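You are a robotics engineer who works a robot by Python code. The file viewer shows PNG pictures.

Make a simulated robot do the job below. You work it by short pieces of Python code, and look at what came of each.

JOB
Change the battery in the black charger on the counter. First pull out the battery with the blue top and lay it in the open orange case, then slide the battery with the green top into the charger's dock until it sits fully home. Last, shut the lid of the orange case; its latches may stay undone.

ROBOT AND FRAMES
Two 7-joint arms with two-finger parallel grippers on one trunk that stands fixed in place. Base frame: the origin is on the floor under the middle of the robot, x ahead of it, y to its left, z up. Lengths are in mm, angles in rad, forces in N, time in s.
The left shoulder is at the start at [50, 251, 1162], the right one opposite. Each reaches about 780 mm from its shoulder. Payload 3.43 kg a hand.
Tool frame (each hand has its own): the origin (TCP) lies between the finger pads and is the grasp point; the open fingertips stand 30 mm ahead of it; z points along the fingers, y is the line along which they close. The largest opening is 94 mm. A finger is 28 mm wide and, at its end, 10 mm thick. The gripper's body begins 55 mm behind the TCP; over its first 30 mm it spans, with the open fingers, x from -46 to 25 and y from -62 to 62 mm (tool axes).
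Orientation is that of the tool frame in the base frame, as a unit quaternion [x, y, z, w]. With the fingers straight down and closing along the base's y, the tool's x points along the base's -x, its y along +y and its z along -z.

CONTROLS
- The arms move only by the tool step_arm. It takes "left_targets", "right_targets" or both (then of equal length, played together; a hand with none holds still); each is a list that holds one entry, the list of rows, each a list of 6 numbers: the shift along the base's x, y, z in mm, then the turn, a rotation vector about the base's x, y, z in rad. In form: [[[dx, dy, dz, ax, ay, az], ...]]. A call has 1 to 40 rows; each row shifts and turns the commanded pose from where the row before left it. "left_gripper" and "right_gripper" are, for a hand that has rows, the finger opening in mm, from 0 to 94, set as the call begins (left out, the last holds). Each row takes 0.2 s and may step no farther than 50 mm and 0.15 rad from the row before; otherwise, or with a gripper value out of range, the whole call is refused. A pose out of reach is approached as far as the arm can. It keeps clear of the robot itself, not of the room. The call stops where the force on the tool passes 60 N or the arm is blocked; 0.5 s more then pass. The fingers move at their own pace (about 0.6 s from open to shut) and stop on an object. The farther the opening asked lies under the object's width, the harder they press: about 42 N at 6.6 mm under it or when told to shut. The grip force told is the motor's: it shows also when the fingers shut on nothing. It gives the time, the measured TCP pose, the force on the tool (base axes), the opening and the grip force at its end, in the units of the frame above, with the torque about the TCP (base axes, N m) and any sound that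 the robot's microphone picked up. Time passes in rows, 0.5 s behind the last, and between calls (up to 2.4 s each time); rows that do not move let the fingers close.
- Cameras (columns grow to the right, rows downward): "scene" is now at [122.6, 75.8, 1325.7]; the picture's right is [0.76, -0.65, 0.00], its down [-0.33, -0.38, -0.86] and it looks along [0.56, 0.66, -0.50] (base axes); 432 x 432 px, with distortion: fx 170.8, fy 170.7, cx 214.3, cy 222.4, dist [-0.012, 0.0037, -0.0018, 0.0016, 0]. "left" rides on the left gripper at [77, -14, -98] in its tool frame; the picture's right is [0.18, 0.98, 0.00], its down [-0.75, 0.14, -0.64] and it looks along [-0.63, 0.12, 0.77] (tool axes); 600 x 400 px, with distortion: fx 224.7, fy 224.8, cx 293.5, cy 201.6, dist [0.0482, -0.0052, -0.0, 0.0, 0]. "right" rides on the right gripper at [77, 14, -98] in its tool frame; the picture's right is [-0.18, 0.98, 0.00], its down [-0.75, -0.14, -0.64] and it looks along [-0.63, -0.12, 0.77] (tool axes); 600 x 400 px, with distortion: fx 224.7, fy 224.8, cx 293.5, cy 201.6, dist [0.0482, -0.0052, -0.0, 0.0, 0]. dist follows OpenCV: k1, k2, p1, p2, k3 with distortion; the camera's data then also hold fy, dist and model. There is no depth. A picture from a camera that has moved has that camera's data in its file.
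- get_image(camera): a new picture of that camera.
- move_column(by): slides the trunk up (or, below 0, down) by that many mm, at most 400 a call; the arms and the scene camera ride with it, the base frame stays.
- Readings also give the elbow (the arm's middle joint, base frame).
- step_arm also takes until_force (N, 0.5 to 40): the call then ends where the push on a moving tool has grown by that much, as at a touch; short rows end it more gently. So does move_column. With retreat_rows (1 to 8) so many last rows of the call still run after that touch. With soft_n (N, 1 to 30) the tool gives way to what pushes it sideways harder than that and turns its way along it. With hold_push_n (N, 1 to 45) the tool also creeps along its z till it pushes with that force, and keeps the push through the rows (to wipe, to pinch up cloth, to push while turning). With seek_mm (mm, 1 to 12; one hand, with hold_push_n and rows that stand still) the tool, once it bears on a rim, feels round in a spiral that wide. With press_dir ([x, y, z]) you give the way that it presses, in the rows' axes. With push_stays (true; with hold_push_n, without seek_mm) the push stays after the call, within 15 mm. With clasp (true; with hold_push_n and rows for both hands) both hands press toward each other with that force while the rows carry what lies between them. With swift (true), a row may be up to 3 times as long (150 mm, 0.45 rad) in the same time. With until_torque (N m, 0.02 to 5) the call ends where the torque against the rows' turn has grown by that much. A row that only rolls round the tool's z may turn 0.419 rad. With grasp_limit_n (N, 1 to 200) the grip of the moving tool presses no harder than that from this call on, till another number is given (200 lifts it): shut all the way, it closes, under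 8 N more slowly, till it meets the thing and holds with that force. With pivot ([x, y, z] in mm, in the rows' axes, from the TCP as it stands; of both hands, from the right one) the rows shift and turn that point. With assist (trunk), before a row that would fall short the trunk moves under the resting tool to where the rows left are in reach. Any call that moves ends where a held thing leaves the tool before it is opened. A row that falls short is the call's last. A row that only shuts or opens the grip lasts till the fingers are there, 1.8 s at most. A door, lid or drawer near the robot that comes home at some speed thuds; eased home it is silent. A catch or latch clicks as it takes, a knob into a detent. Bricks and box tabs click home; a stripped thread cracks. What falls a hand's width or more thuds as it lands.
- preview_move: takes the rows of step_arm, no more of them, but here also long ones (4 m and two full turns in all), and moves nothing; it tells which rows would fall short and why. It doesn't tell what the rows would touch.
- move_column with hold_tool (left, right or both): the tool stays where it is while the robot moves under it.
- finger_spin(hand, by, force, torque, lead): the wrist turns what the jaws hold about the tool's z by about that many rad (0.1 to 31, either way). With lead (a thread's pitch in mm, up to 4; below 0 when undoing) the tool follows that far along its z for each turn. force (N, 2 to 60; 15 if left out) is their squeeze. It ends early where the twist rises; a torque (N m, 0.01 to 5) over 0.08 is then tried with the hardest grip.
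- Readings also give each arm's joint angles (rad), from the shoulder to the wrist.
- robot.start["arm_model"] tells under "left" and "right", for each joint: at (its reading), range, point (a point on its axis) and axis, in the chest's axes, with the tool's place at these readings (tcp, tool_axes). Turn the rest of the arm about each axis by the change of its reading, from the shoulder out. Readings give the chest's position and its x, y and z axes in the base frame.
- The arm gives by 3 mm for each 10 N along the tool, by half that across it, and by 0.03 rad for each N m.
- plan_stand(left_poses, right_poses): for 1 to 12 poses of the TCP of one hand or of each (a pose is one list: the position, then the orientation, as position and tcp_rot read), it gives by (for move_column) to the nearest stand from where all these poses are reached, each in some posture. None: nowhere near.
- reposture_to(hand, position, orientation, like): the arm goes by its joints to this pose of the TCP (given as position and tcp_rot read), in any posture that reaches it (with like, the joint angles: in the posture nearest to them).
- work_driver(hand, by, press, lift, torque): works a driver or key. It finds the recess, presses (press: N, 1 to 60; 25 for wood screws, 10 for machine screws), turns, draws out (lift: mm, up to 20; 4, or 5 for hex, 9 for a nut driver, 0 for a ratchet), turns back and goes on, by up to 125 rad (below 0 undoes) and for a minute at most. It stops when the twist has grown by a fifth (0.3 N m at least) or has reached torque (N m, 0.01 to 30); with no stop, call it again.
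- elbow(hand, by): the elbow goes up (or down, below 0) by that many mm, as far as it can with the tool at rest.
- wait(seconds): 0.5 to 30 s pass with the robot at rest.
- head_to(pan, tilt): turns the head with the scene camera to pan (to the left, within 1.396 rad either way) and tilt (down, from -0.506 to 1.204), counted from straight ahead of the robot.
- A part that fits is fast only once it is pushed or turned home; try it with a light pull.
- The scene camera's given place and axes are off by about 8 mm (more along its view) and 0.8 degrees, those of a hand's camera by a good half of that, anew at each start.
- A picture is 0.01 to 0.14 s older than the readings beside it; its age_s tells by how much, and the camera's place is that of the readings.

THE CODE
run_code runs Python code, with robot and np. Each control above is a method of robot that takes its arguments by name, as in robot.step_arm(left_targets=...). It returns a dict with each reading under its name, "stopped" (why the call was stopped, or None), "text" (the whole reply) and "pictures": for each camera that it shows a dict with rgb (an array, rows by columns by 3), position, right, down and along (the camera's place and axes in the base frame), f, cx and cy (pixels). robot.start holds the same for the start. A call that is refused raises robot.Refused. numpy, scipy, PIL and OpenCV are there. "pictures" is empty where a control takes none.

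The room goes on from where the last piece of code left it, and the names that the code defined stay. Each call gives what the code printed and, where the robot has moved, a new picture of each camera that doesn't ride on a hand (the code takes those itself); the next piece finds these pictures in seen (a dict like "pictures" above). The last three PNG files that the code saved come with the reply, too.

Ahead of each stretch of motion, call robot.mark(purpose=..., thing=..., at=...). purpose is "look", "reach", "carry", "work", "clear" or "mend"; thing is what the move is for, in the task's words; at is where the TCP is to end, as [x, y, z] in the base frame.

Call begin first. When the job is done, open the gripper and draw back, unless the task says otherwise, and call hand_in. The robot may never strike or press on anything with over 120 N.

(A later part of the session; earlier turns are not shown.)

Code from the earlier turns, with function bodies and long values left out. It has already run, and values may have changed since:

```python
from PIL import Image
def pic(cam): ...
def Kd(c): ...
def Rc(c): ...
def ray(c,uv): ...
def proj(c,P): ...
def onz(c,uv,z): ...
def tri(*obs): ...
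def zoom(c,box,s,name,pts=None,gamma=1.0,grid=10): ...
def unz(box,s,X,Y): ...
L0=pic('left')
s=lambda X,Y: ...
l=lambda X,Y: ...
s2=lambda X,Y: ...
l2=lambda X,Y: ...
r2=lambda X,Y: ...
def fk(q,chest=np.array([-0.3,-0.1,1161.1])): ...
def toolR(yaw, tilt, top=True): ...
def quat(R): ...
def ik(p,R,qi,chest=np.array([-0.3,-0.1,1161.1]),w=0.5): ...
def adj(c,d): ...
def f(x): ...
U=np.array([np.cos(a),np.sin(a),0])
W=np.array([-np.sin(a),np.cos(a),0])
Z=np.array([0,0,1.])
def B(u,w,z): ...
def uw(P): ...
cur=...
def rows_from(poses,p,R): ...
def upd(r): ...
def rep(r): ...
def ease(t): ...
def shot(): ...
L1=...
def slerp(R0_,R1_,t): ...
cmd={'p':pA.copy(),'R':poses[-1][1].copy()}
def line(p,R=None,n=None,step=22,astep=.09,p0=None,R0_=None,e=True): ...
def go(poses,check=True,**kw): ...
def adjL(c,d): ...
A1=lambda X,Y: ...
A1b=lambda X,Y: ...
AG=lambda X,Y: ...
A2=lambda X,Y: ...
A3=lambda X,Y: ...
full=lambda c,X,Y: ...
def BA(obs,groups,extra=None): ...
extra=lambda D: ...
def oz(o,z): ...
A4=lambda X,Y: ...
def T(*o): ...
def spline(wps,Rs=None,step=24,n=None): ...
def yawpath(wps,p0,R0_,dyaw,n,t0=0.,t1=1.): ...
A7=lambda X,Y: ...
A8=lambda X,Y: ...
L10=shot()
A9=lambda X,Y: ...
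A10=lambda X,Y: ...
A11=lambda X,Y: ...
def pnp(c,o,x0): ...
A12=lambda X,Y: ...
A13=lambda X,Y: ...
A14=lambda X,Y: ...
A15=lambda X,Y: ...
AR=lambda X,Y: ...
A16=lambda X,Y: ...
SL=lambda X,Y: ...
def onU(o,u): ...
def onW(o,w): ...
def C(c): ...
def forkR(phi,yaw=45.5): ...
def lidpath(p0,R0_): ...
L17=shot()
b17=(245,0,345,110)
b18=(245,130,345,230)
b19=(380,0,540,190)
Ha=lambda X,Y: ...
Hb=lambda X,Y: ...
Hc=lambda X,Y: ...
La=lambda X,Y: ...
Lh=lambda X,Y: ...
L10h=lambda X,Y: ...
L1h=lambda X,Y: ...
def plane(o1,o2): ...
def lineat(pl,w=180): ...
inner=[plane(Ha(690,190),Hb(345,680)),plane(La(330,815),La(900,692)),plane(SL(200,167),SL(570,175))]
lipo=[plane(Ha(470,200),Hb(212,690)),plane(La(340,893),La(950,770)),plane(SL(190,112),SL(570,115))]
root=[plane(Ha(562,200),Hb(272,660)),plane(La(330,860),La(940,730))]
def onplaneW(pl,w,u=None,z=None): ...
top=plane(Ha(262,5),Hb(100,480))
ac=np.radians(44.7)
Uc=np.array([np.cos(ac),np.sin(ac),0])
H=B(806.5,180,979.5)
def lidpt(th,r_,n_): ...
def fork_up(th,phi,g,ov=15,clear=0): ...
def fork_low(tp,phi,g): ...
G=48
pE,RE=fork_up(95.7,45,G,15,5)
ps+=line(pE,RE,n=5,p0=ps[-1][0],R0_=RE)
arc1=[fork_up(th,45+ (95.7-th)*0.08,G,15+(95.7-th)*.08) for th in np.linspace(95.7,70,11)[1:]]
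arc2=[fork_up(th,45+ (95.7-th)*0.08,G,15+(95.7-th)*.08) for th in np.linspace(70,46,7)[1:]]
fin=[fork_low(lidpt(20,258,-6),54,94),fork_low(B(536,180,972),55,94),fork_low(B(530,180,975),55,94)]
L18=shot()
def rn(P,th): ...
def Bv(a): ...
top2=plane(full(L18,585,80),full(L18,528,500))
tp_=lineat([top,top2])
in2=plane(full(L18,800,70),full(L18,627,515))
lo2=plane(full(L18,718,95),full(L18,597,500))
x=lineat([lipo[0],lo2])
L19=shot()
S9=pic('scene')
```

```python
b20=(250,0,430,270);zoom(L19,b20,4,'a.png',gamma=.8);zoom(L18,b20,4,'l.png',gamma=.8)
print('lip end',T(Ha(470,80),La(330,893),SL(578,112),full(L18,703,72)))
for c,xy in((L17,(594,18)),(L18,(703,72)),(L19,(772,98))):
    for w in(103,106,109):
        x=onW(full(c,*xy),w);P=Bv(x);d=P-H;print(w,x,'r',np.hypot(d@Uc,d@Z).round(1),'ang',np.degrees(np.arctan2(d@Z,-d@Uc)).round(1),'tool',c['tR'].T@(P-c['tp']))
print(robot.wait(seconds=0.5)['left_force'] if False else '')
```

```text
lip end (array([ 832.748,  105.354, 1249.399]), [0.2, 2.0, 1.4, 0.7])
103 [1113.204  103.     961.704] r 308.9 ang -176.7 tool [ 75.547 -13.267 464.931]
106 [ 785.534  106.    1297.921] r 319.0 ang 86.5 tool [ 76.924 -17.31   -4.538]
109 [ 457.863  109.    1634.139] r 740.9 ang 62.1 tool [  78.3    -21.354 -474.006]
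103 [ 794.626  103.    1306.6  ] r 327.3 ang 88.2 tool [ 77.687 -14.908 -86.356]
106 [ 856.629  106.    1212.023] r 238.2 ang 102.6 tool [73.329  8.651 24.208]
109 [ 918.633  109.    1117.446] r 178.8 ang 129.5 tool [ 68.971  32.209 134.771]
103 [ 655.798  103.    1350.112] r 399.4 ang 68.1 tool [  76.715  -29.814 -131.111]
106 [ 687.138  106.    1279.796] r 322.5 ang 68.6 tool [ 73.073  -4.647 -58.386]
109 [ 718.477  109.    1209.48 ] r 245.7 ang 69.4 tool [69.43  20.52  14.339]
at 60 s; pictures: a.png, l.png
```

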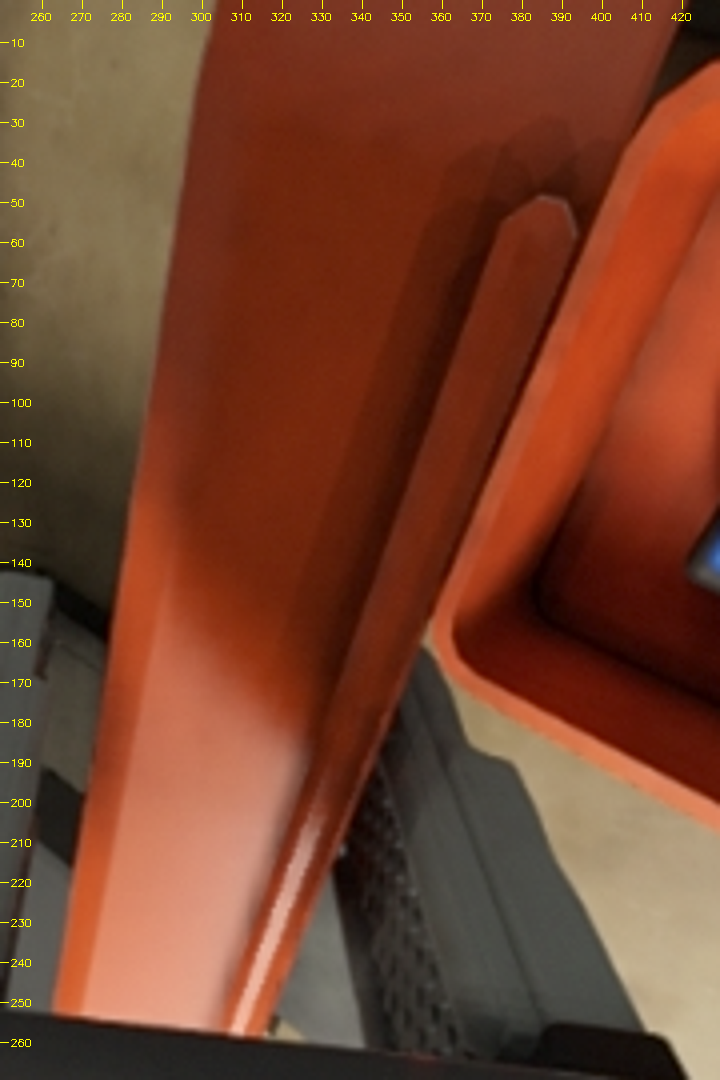

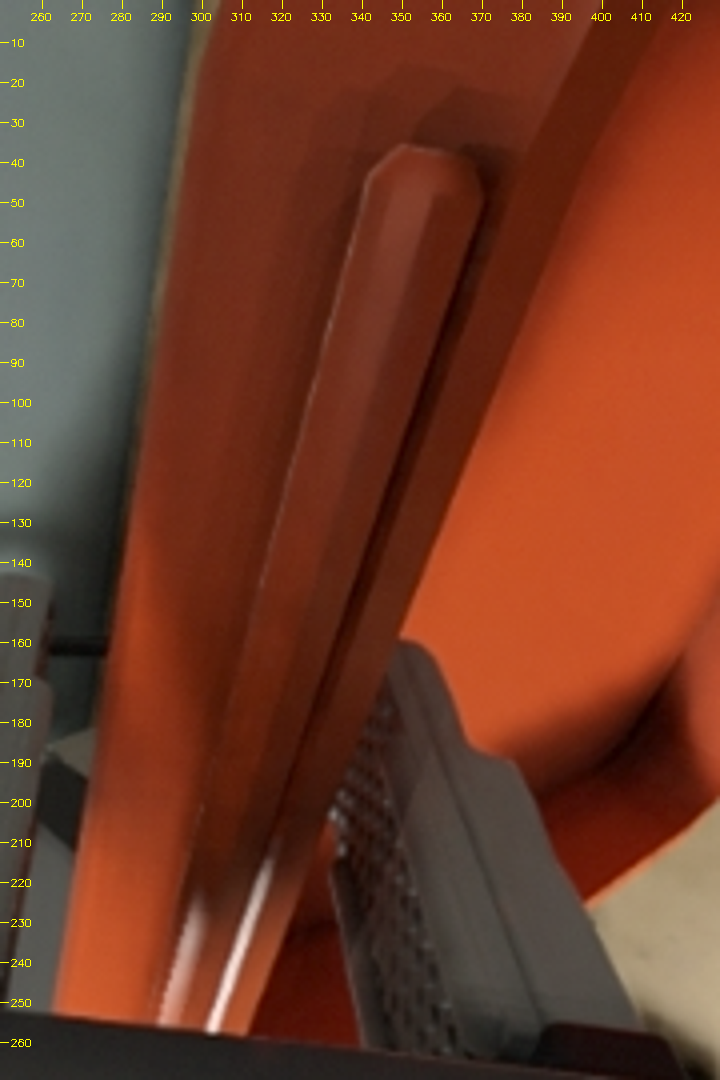

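```python
ths=[70-(70-42)*ease(i/9) for i in range(1,10)]
arc2=[fork_up(th,47+(70-th)*0.11,G,17+(70-th)*.2) for th in ths]
robot.mark(purpose='work',thing='lid of the orange case',at=arc2[-1][0].tolist())
r=go(arc2)
L20=shot();Image.fromarray(L20['rgb']).resize((1200,800),Image.BICUBIC).save('l.png')
S10=pic('scene');zoom(S10,(90,100,280,295),5,'a.png',gamma=.7)
```

```text
t 62.4 stopped None | uwz [ 611.264  183.39  1176.   ] xyz [ 292.7  567.1 1176. ] tilt 40.2 yaw -45.1 roll -40.2
  F(uwz) [-1.206 -0.191 -1.2  ] T(uwz) [-0.015 -0.028  0.04 ] gap 48.2 grip 1.5 q [-0.45   1.293  1.314  2.122 -2.039  2.009 -0.813] elbow [26.8, 543.0, 1103.0] chest [  -0.1   -1.  1161.3]
  > left joints allow a turn about the tool's z of: [2.094, -3.665]
at 62 s; pictures: scene, l.png, a.png
```

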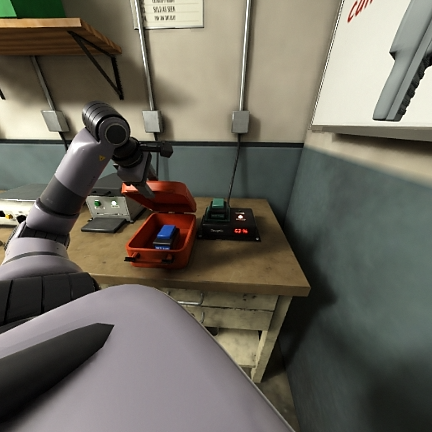

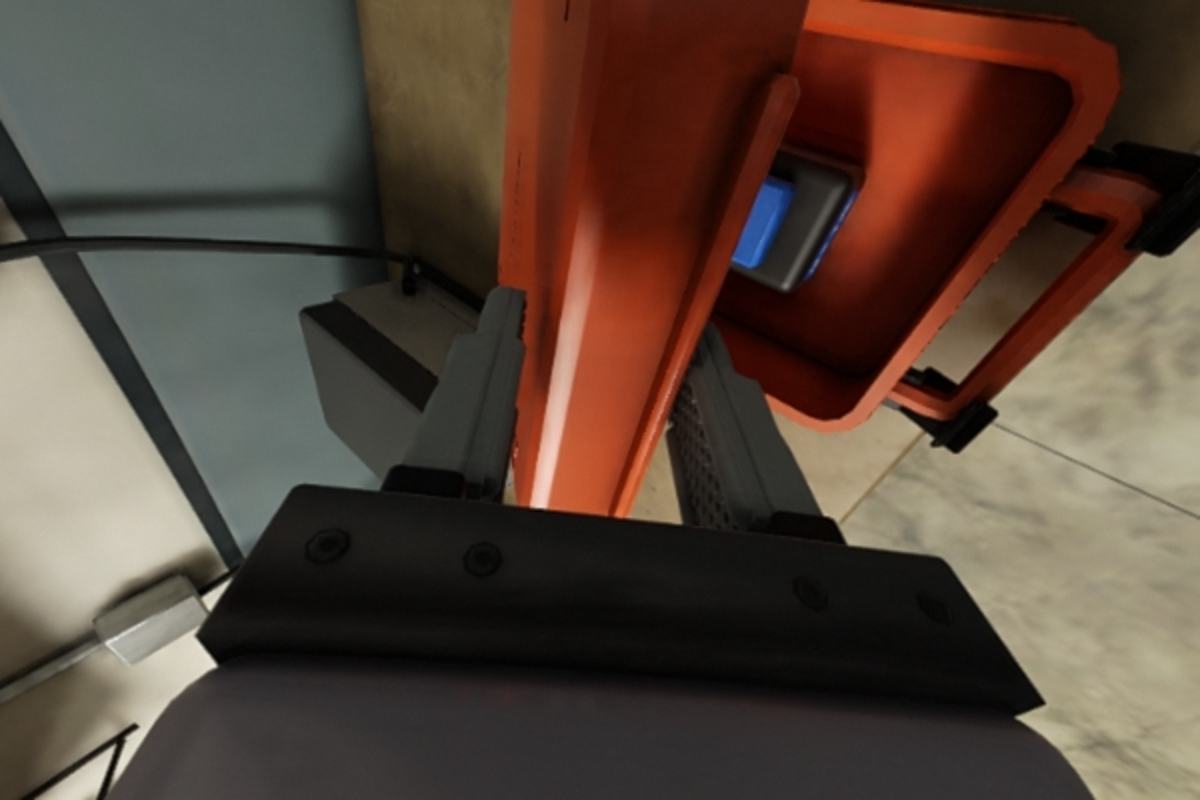

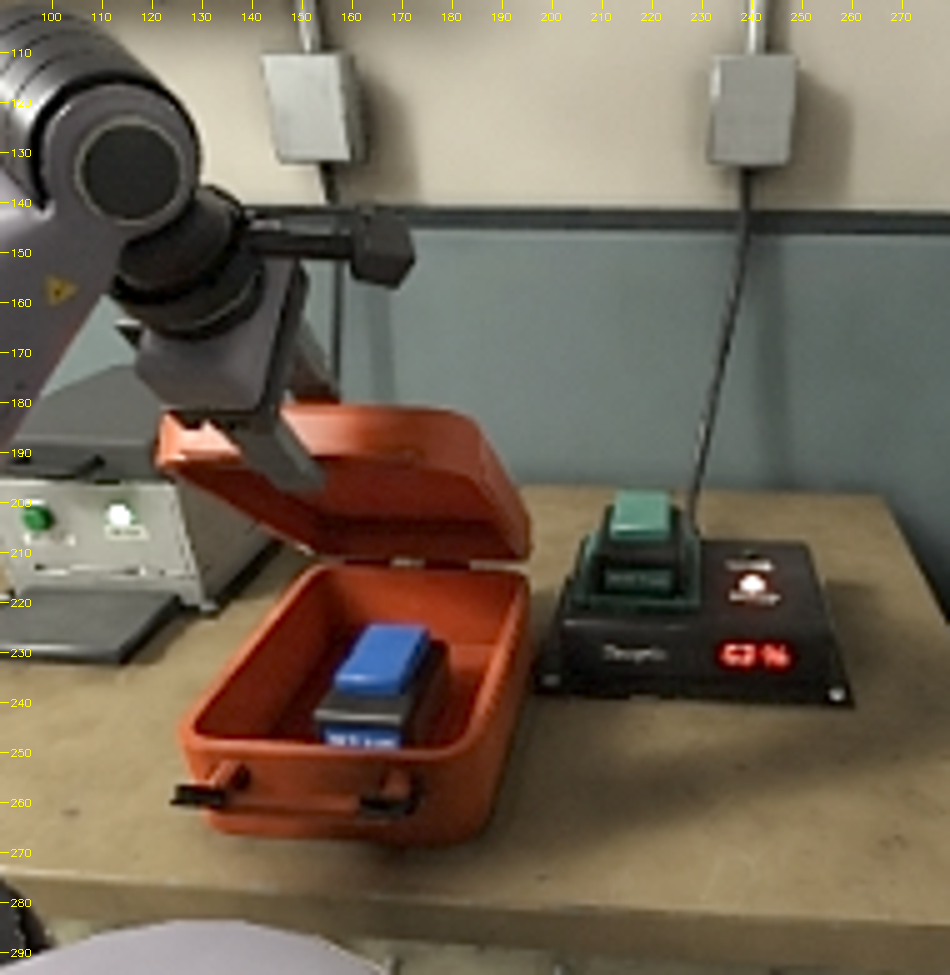

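```python
fr=[plane(full(L20,1085,155),full(L20,878,410)),plane(Lh(250,570),Lh(720,300)),plane(full(L1,95,491),full(L1,190,502))]
print('front rim outer',lineat(fr),lineat(fr[:2]),lineat([fr[0],fr[2]]),[onplaneW(p_,180,z=979.5) for p_ in fr])
hd=[plane(full(L20,1110,255),full(L20,995,385)),plane(Lh(300,392),Lh(520,252))]
print('handle centre',lineat(hd))
h1=plane(full(L20,1100,240),full(L20,965,385));h2=plane(full(L20,1135,262),full(L20,1000,400))
hc=Bv(lineat(hd));print('handle radius',abs(h1[0]@hc-h1[1]),abs(h2[0]@hc-h2[1]))
# lip's lower outer edge at radius r
lp=plane(full(L20,797,100),full(L20,628,515));print('lip plane',[ (rn(Bv(onplaneW(lp,180,u=u)),0).round(1),np.hypot(*rn(Bv(onplaneW(lp,180,u=u)),0)).round(1),(cur['R'].T@(Bv(onplaneW(lp,180,u=u))-cur['p'])).round(1)) for u in(598,602,606)])
def tip(r_,z_): return H-Uc*r_+Z*z_
def tipa(r_,psi): return lidpt(psi,r_,0)
Rn=cur['R'];t0=cur['p']+Rn[:,2]*30+Rn[:,1]*24;print('tip now',rn(t0,0),np.hypot(*rn(t0,0)))
psis=[33.5-(33.5-6)*ease(i/11) for i in range(1,12)]
arc3=[fork_low(tipa(251+max(0,12-ps_)*.6,ps_),50+(33.5-ps_)/27.5*4,94) for ps_ in psis]
arc4=[fork_low(tip(a,b),54,94) for a,b in[(256,20),(258,13),(260.5,8.5),(264,5.5),(267.5,3),(270,-1),(270.5,-4),(271.5,-7)]]
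cmd['p']=cur['p'].copy();cmd['R']=cur['R'].copy()
print(robot.preview_move(left_targets=[rows_from(arc3+arc4,cmd['p'],cmd['R'])])['text'])
q=cur['q']
for P,R in arc3+arc4[-1:]:
    q,e=ik(P,R,q);J=fk(q)[2];print(uw(P).round(0),q,round(e,1),uw(J[3]).round(0),uw(J[5]).round(0))
```

```text
front rim outer [540.565 180.006 978.501] [540.903 180.    977.37 ] [541.054 180.    979.538] [array([541.052, 180.   , 979.5  ]), array([539.726, 180.   , 979.5  ]), array([541.025, 180.   , 979.5  ])]
handle centre [508.543 180.    969.348]
handle radius 7.763492937412025 6.7699038361707835
lip plane [(array([208.4, 172.7]), np.float64(270.7), array([ 3.6, 25.4,  9.7])), (array([204.4, 160.8]), np.float64(260.1), array([ 3.5, 30. , 21.3])), (array([200.4, 149. ]), np.float64(249.7), array([ 3.5, 34.6, 33. ]))]
tip now [194.241 158.095] 250.44680295522699
every row is in reach
[ 610.  184. 1165.] [-0.46   1.266  1.302  2.141 -2.05   1.994 -0.814] 0.0 [ 405.  359. 1095.] [ 489.  187. 1311.]
[ 606.  185. 1157.] [-0.465  1.241  1.298  2.168 -2.053  1.995 -0.808] 0.0 [ 401.  360. 1089.] [ 485.  187. 1304.]
[ 601.  185. 1147.] [-0.472  1.21   1.293  2.198 -2.059  1.994 -0.803] 0.0 [ 396.  362. 1081.] [ 481.  187. 1295.]
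[ 596.  185. 1136.] [-0.482  1.175  1.285  2.23  -2.067  1.99  -0.798] 0.0 [ 390.  363. 1072.] [ 477.  187. 1284.]
[ 591.  185. 1123.] [-0.493  1.137  1.274  2.262 -2.079  1.981 -0.795] 0.0 [ 383.  365. 1063.] [ 474.  188. 1273.]
[ 587.  185. 1110.] [-0.507  1.098  1.261  2.29  -2.095  1.968 -0.794] 0.0 [ 376.  366. 1054.] [ 471.  188. 1261.]
[ 583.  185. 1097.] [-0.521  1.061  1.245  2.314 -2.113  1.951 -0.796] 0.0 [ 368.  368. 1046.] [ 468.  188. 1248.]
[ 581.  185. 1085.] [-0.536  1.026  1.228  2.332 -2.133  1.932 -0.798] 0.0 [ 360.  369. 1039.] [ 467.  188. 1237.]
[ 578.  185. 1074.] [-0.549  0.994  1.214  2.35  -2.15   1.916 -0.8  ] 0.0 [ 353.  370. 1032.] [ 465.  188. 1227.]
[ 575.  185. 1065.] [-0.561  0.968  1.2    2.364 -2.166  1.9   -0.802] 0.0 [ 347.  371. 1027.] [ 463.  188. 1218.]
[ 574.  185. 1058.] [-0.57   0.949  1.189  2.372 -2.179  1.888 -0.804] 0.0 [ 342.  371. 1024.] [ 462.  188. 1212.]
[ 555.  186. 1024.] [-0.625  0.822  1.145  2.456 -2.259  1.824 -0.815] 0.0 [ 309.  373. 1003.] [ 444.  188. 1178.]
at 62 s; pictures: scene
```

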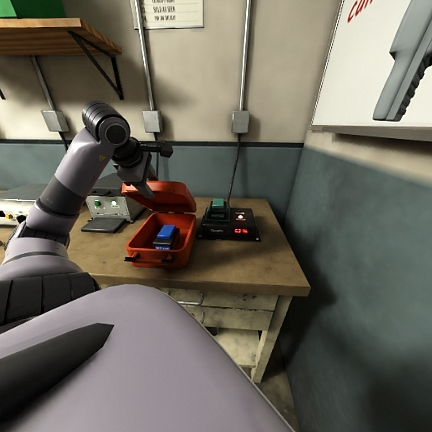

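```python
robot.mark(purpose='work',thing='lid of the orange case',at=arc4[-1][0].tolist())
r=go(arc3,left_gripper=94)
print('err',uw(cur['p']-cmd['p']))
Rn=cur['R'];t0=cur['p']+Rn[:,2]*30+Rn[:,1]*47;print('tip now',rn(t0,0))
L21=shot();Image.fromarray(L21['rgb']).resize((1200,800),Image.BICUBIC).save('l.png')
S11=pic('scene');zoom(S11,(90,160,230,295),7,'a.png',gamma=.7)
```

```text
t 64.9 stopped None | uwz [ 573.885  185.245 1058.7  ] xyz [ 265.4  541.5 1058.7] tilt 35.8 yaw -45.0 roll -35.8
  F(uwz) [-3.989 -1.628 -1.7  ] T(uwz) [-0.084  0.058  0.11 ] gap 93.7 grip 1.2 q [-0.752  0.979  1.281  2.372 -2.122  1.787 -0.738] elbow [-45.2, 508.3, 1053.5] chest [   0.6   -1.1 1163.2]
  > left joints allow a turn about the tool's z of: [2.269, -3.84]
err [ 0.14  -0.037  0.691]
tip now [253.21   27.362]
at 65 s; pictures: scene, l.png, a.png
```

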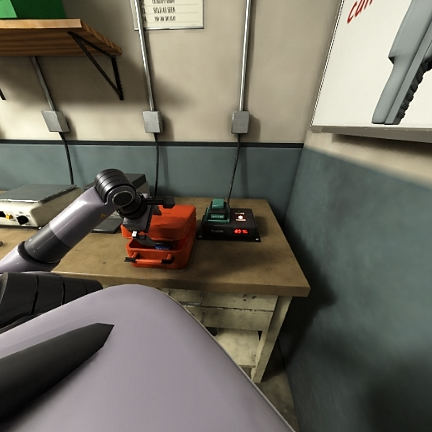

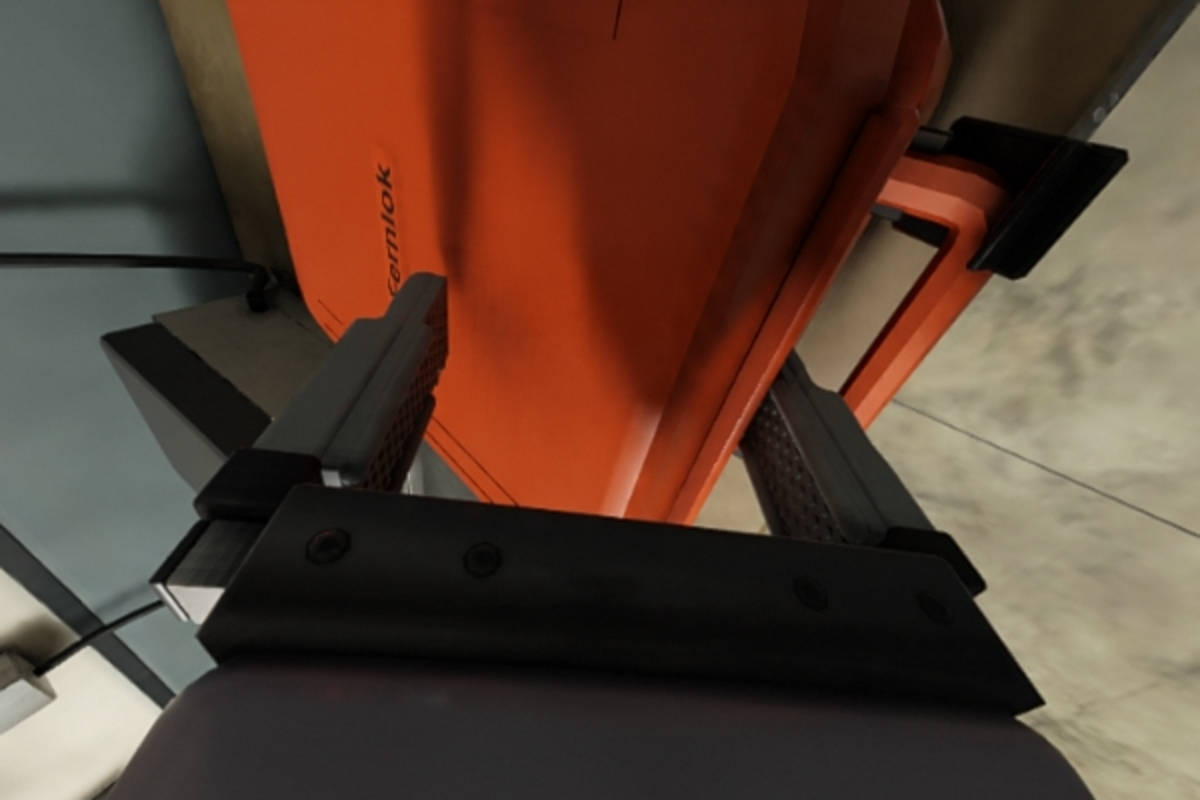

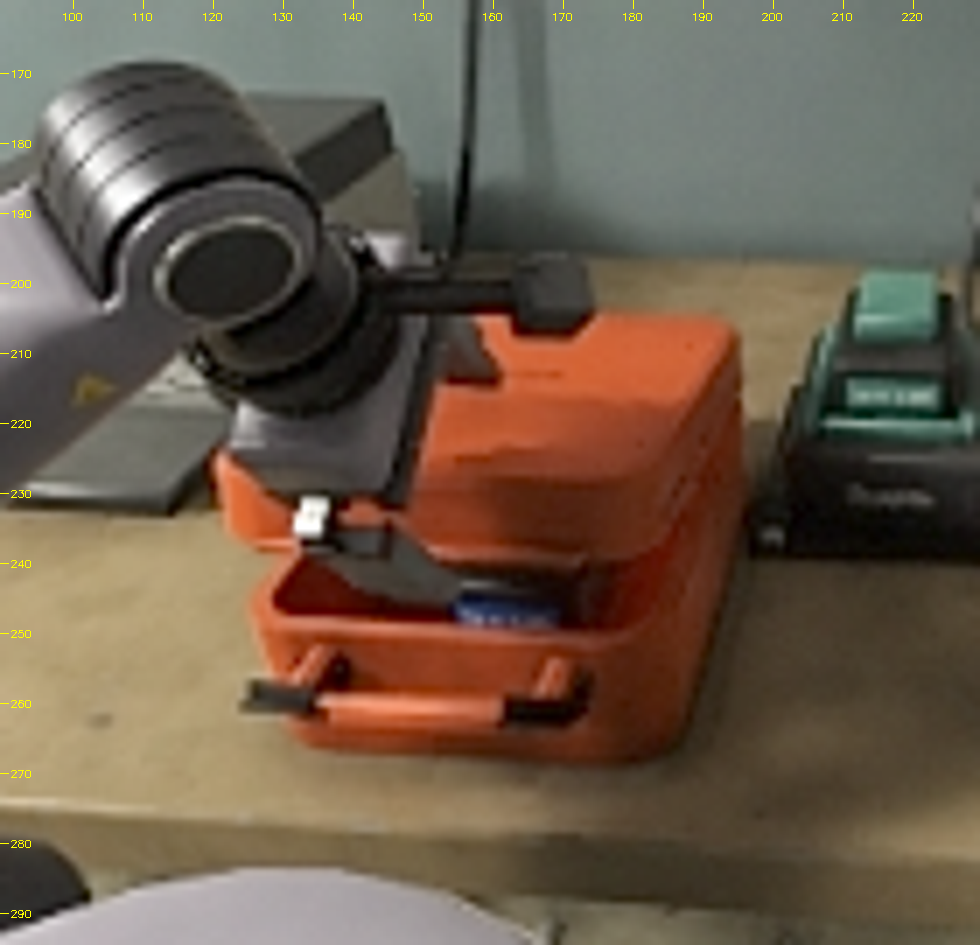

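```python
robot.mark(purpose='work',thing='lid of the orange case',at=arc4[-1][0].tolist())
r=go(arc4,until_force=9)
Rn=cur['R'];t0=cur['p']+Rn[:,2]*30+Rn[:,1]*47;print('tip now',rn(t0,0))
L22=shot();Image.fromarray(L22['rgb']).resize((1200,800),Image.BICUBIC).save('l.png')
S12=pic('scene');zoom(S12,(90,160,230,295),7,'a.png',gamma=.7)
```

```text
t 67.0 stopped None | uwz [ 556.547  184.628 1023.1  ] xyz [ 253.8  528.6 1023.1] tilt 35.9 yaw -45.5 roll -35.9
  F(uwz) [ 0.141 -0.002 -0.3  ] T(uwz) [ 0.014 -0.029  0.02 ] gap 93.5 grip 0.0 q [-0.822  0.876  1.236  2.454 -2.196  1.707 -0.724] elbow [-77.0, 494.5, 1033.4] chest [  -0.8    0.3 1161. ]
  > left joints allow a turn about the tool's z of: [2.269, -4.014]
  > heard: thud
tip now [270.492  -8.254]
at 67 s; pictures: scene, l.png, a.png
```

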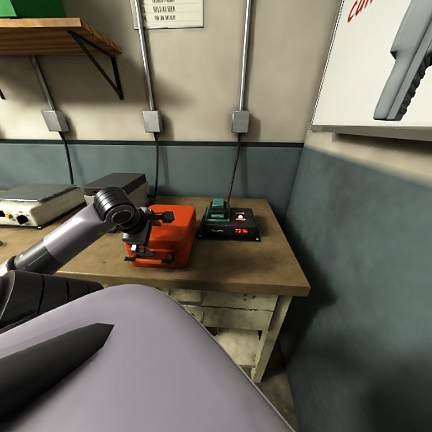

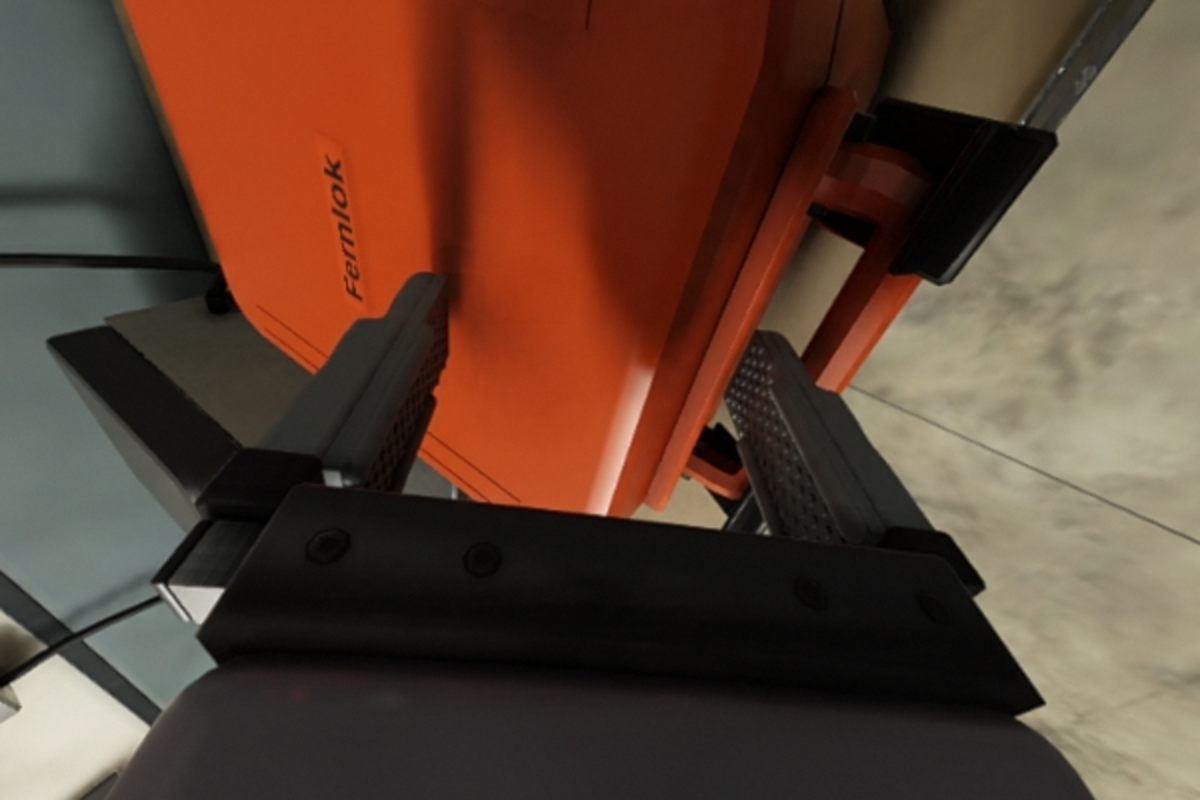

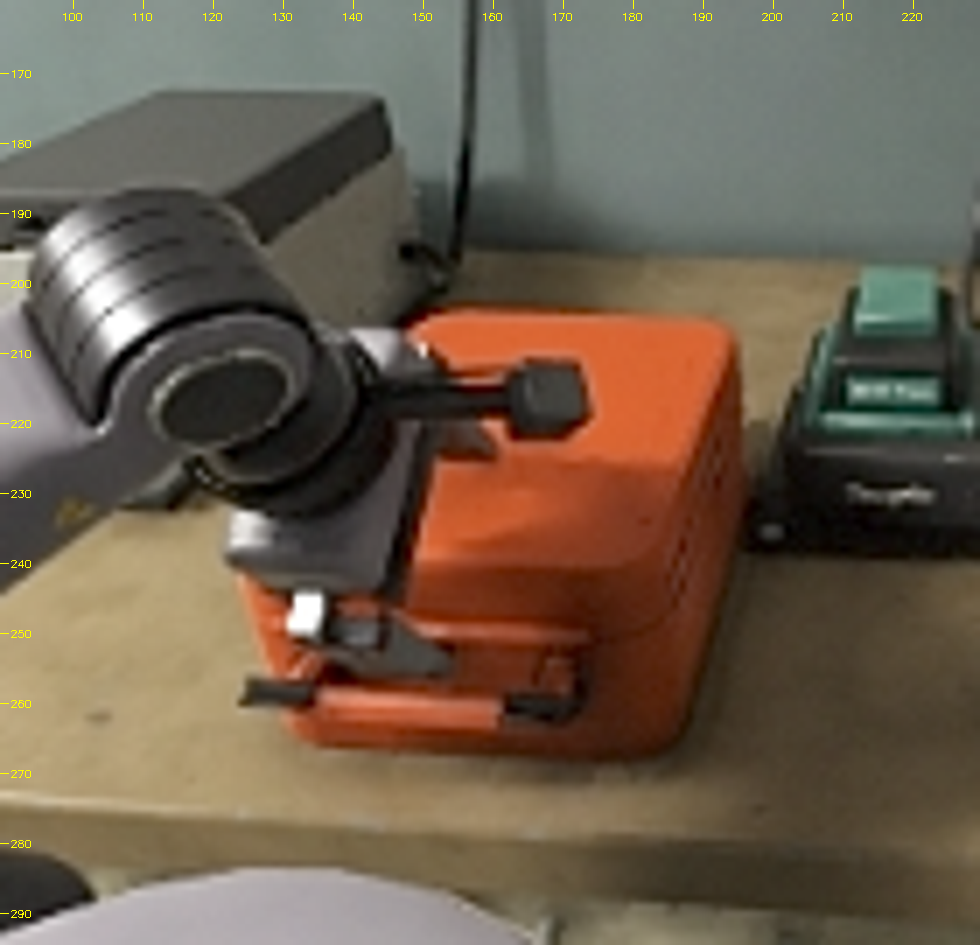

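```python
cmd['p']=cur['p'].copy();cmd['R']=cur['R'].copy()
zt=cur['R'][:,2];p0=cmd['p'].copy()
wps=[p0-zt*12+cur['R'][:,1]*0.7,p0-zt*24+cur['R'][:,1]*0.7,p0-zt*30+Z*35,p0-zt*30+Z*95]
ps=[(w_,cmd['R']) for w_ in wps[:2]]+line(wps[2],n=2,p0=wps[1],e=False)+line(wps[3],forkR(48,44.7),n=4,p0=wps[2],e=False)
robot.mark(purpose='clear',thing='lid of the orange case',at=ps[-1][0].tolist())
r=go(ps)
L23=shot();Image.fromarray(L23['rgb']).resize((1200,800),Image.BICUBIC).save('l.png')
S13=pic('scene');zoom(S13,(100,160,280,295),6,'a.png',gamma=.7)
R9=pic('right');zoom(R9,(400,0,600,230),5,'r.png',gamma=.6)
```

```text
t 69.1 stopped None | uwz [ 539.386  185.988 1145.   ] xyz [ 240.9  517.2 1145. ] tilt 42.0 yaw -45.4 roll -42.0
  F(uwz) [-0.151 -0.563 -0.9  ] T(uwz) [ 0.028 -0.    -0.01 ] gap 93.5 grip 0.0 q [-0.752  1.127  1.623  2.445 -1.915  2.012 -0.661] elbow [-25.4, 528.6, 1079.2] chest [  -0.8    0.3 1160.8]
  > left joints allow a turn about the tool's z of: [2.269, -3.665]
at 69 s; pictures: scene, l.png, a.png, r.png
```

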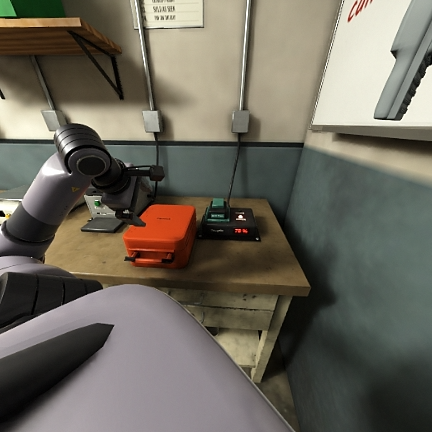

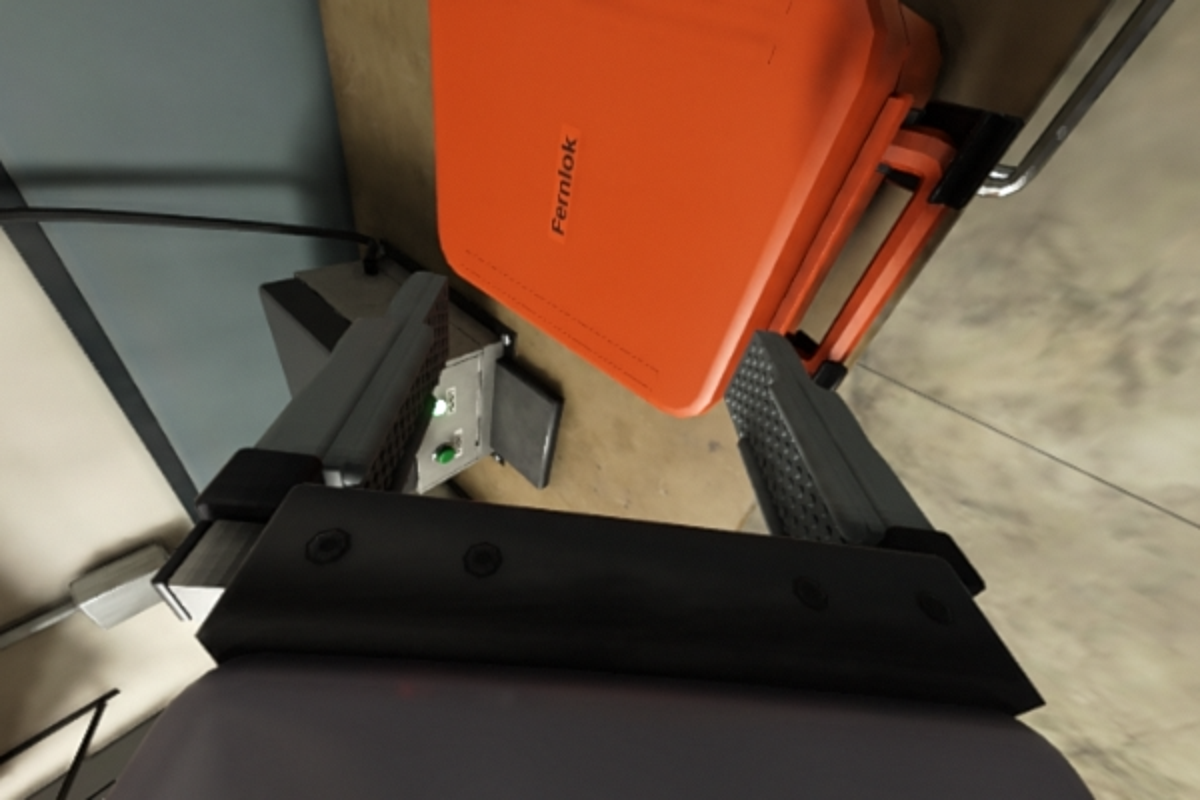

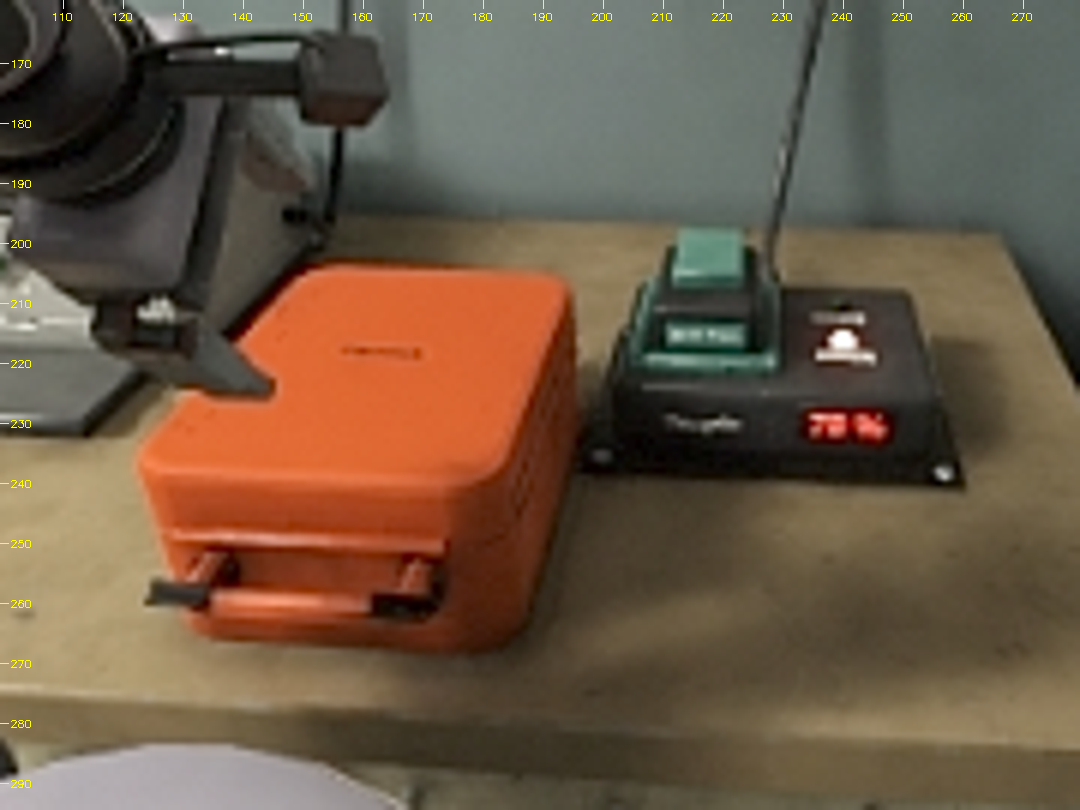

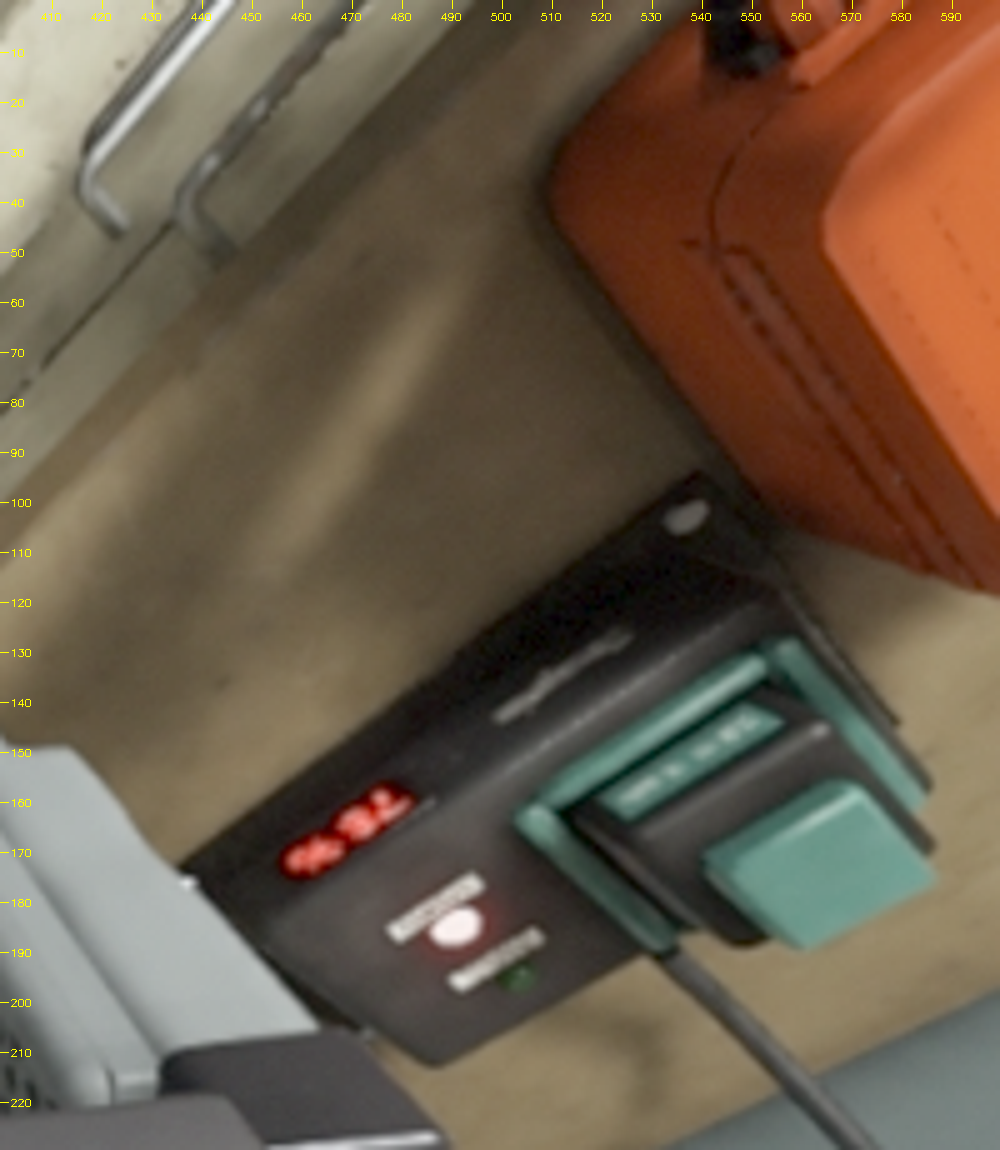

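Request:
hand_in()

```text
Handed in.
```

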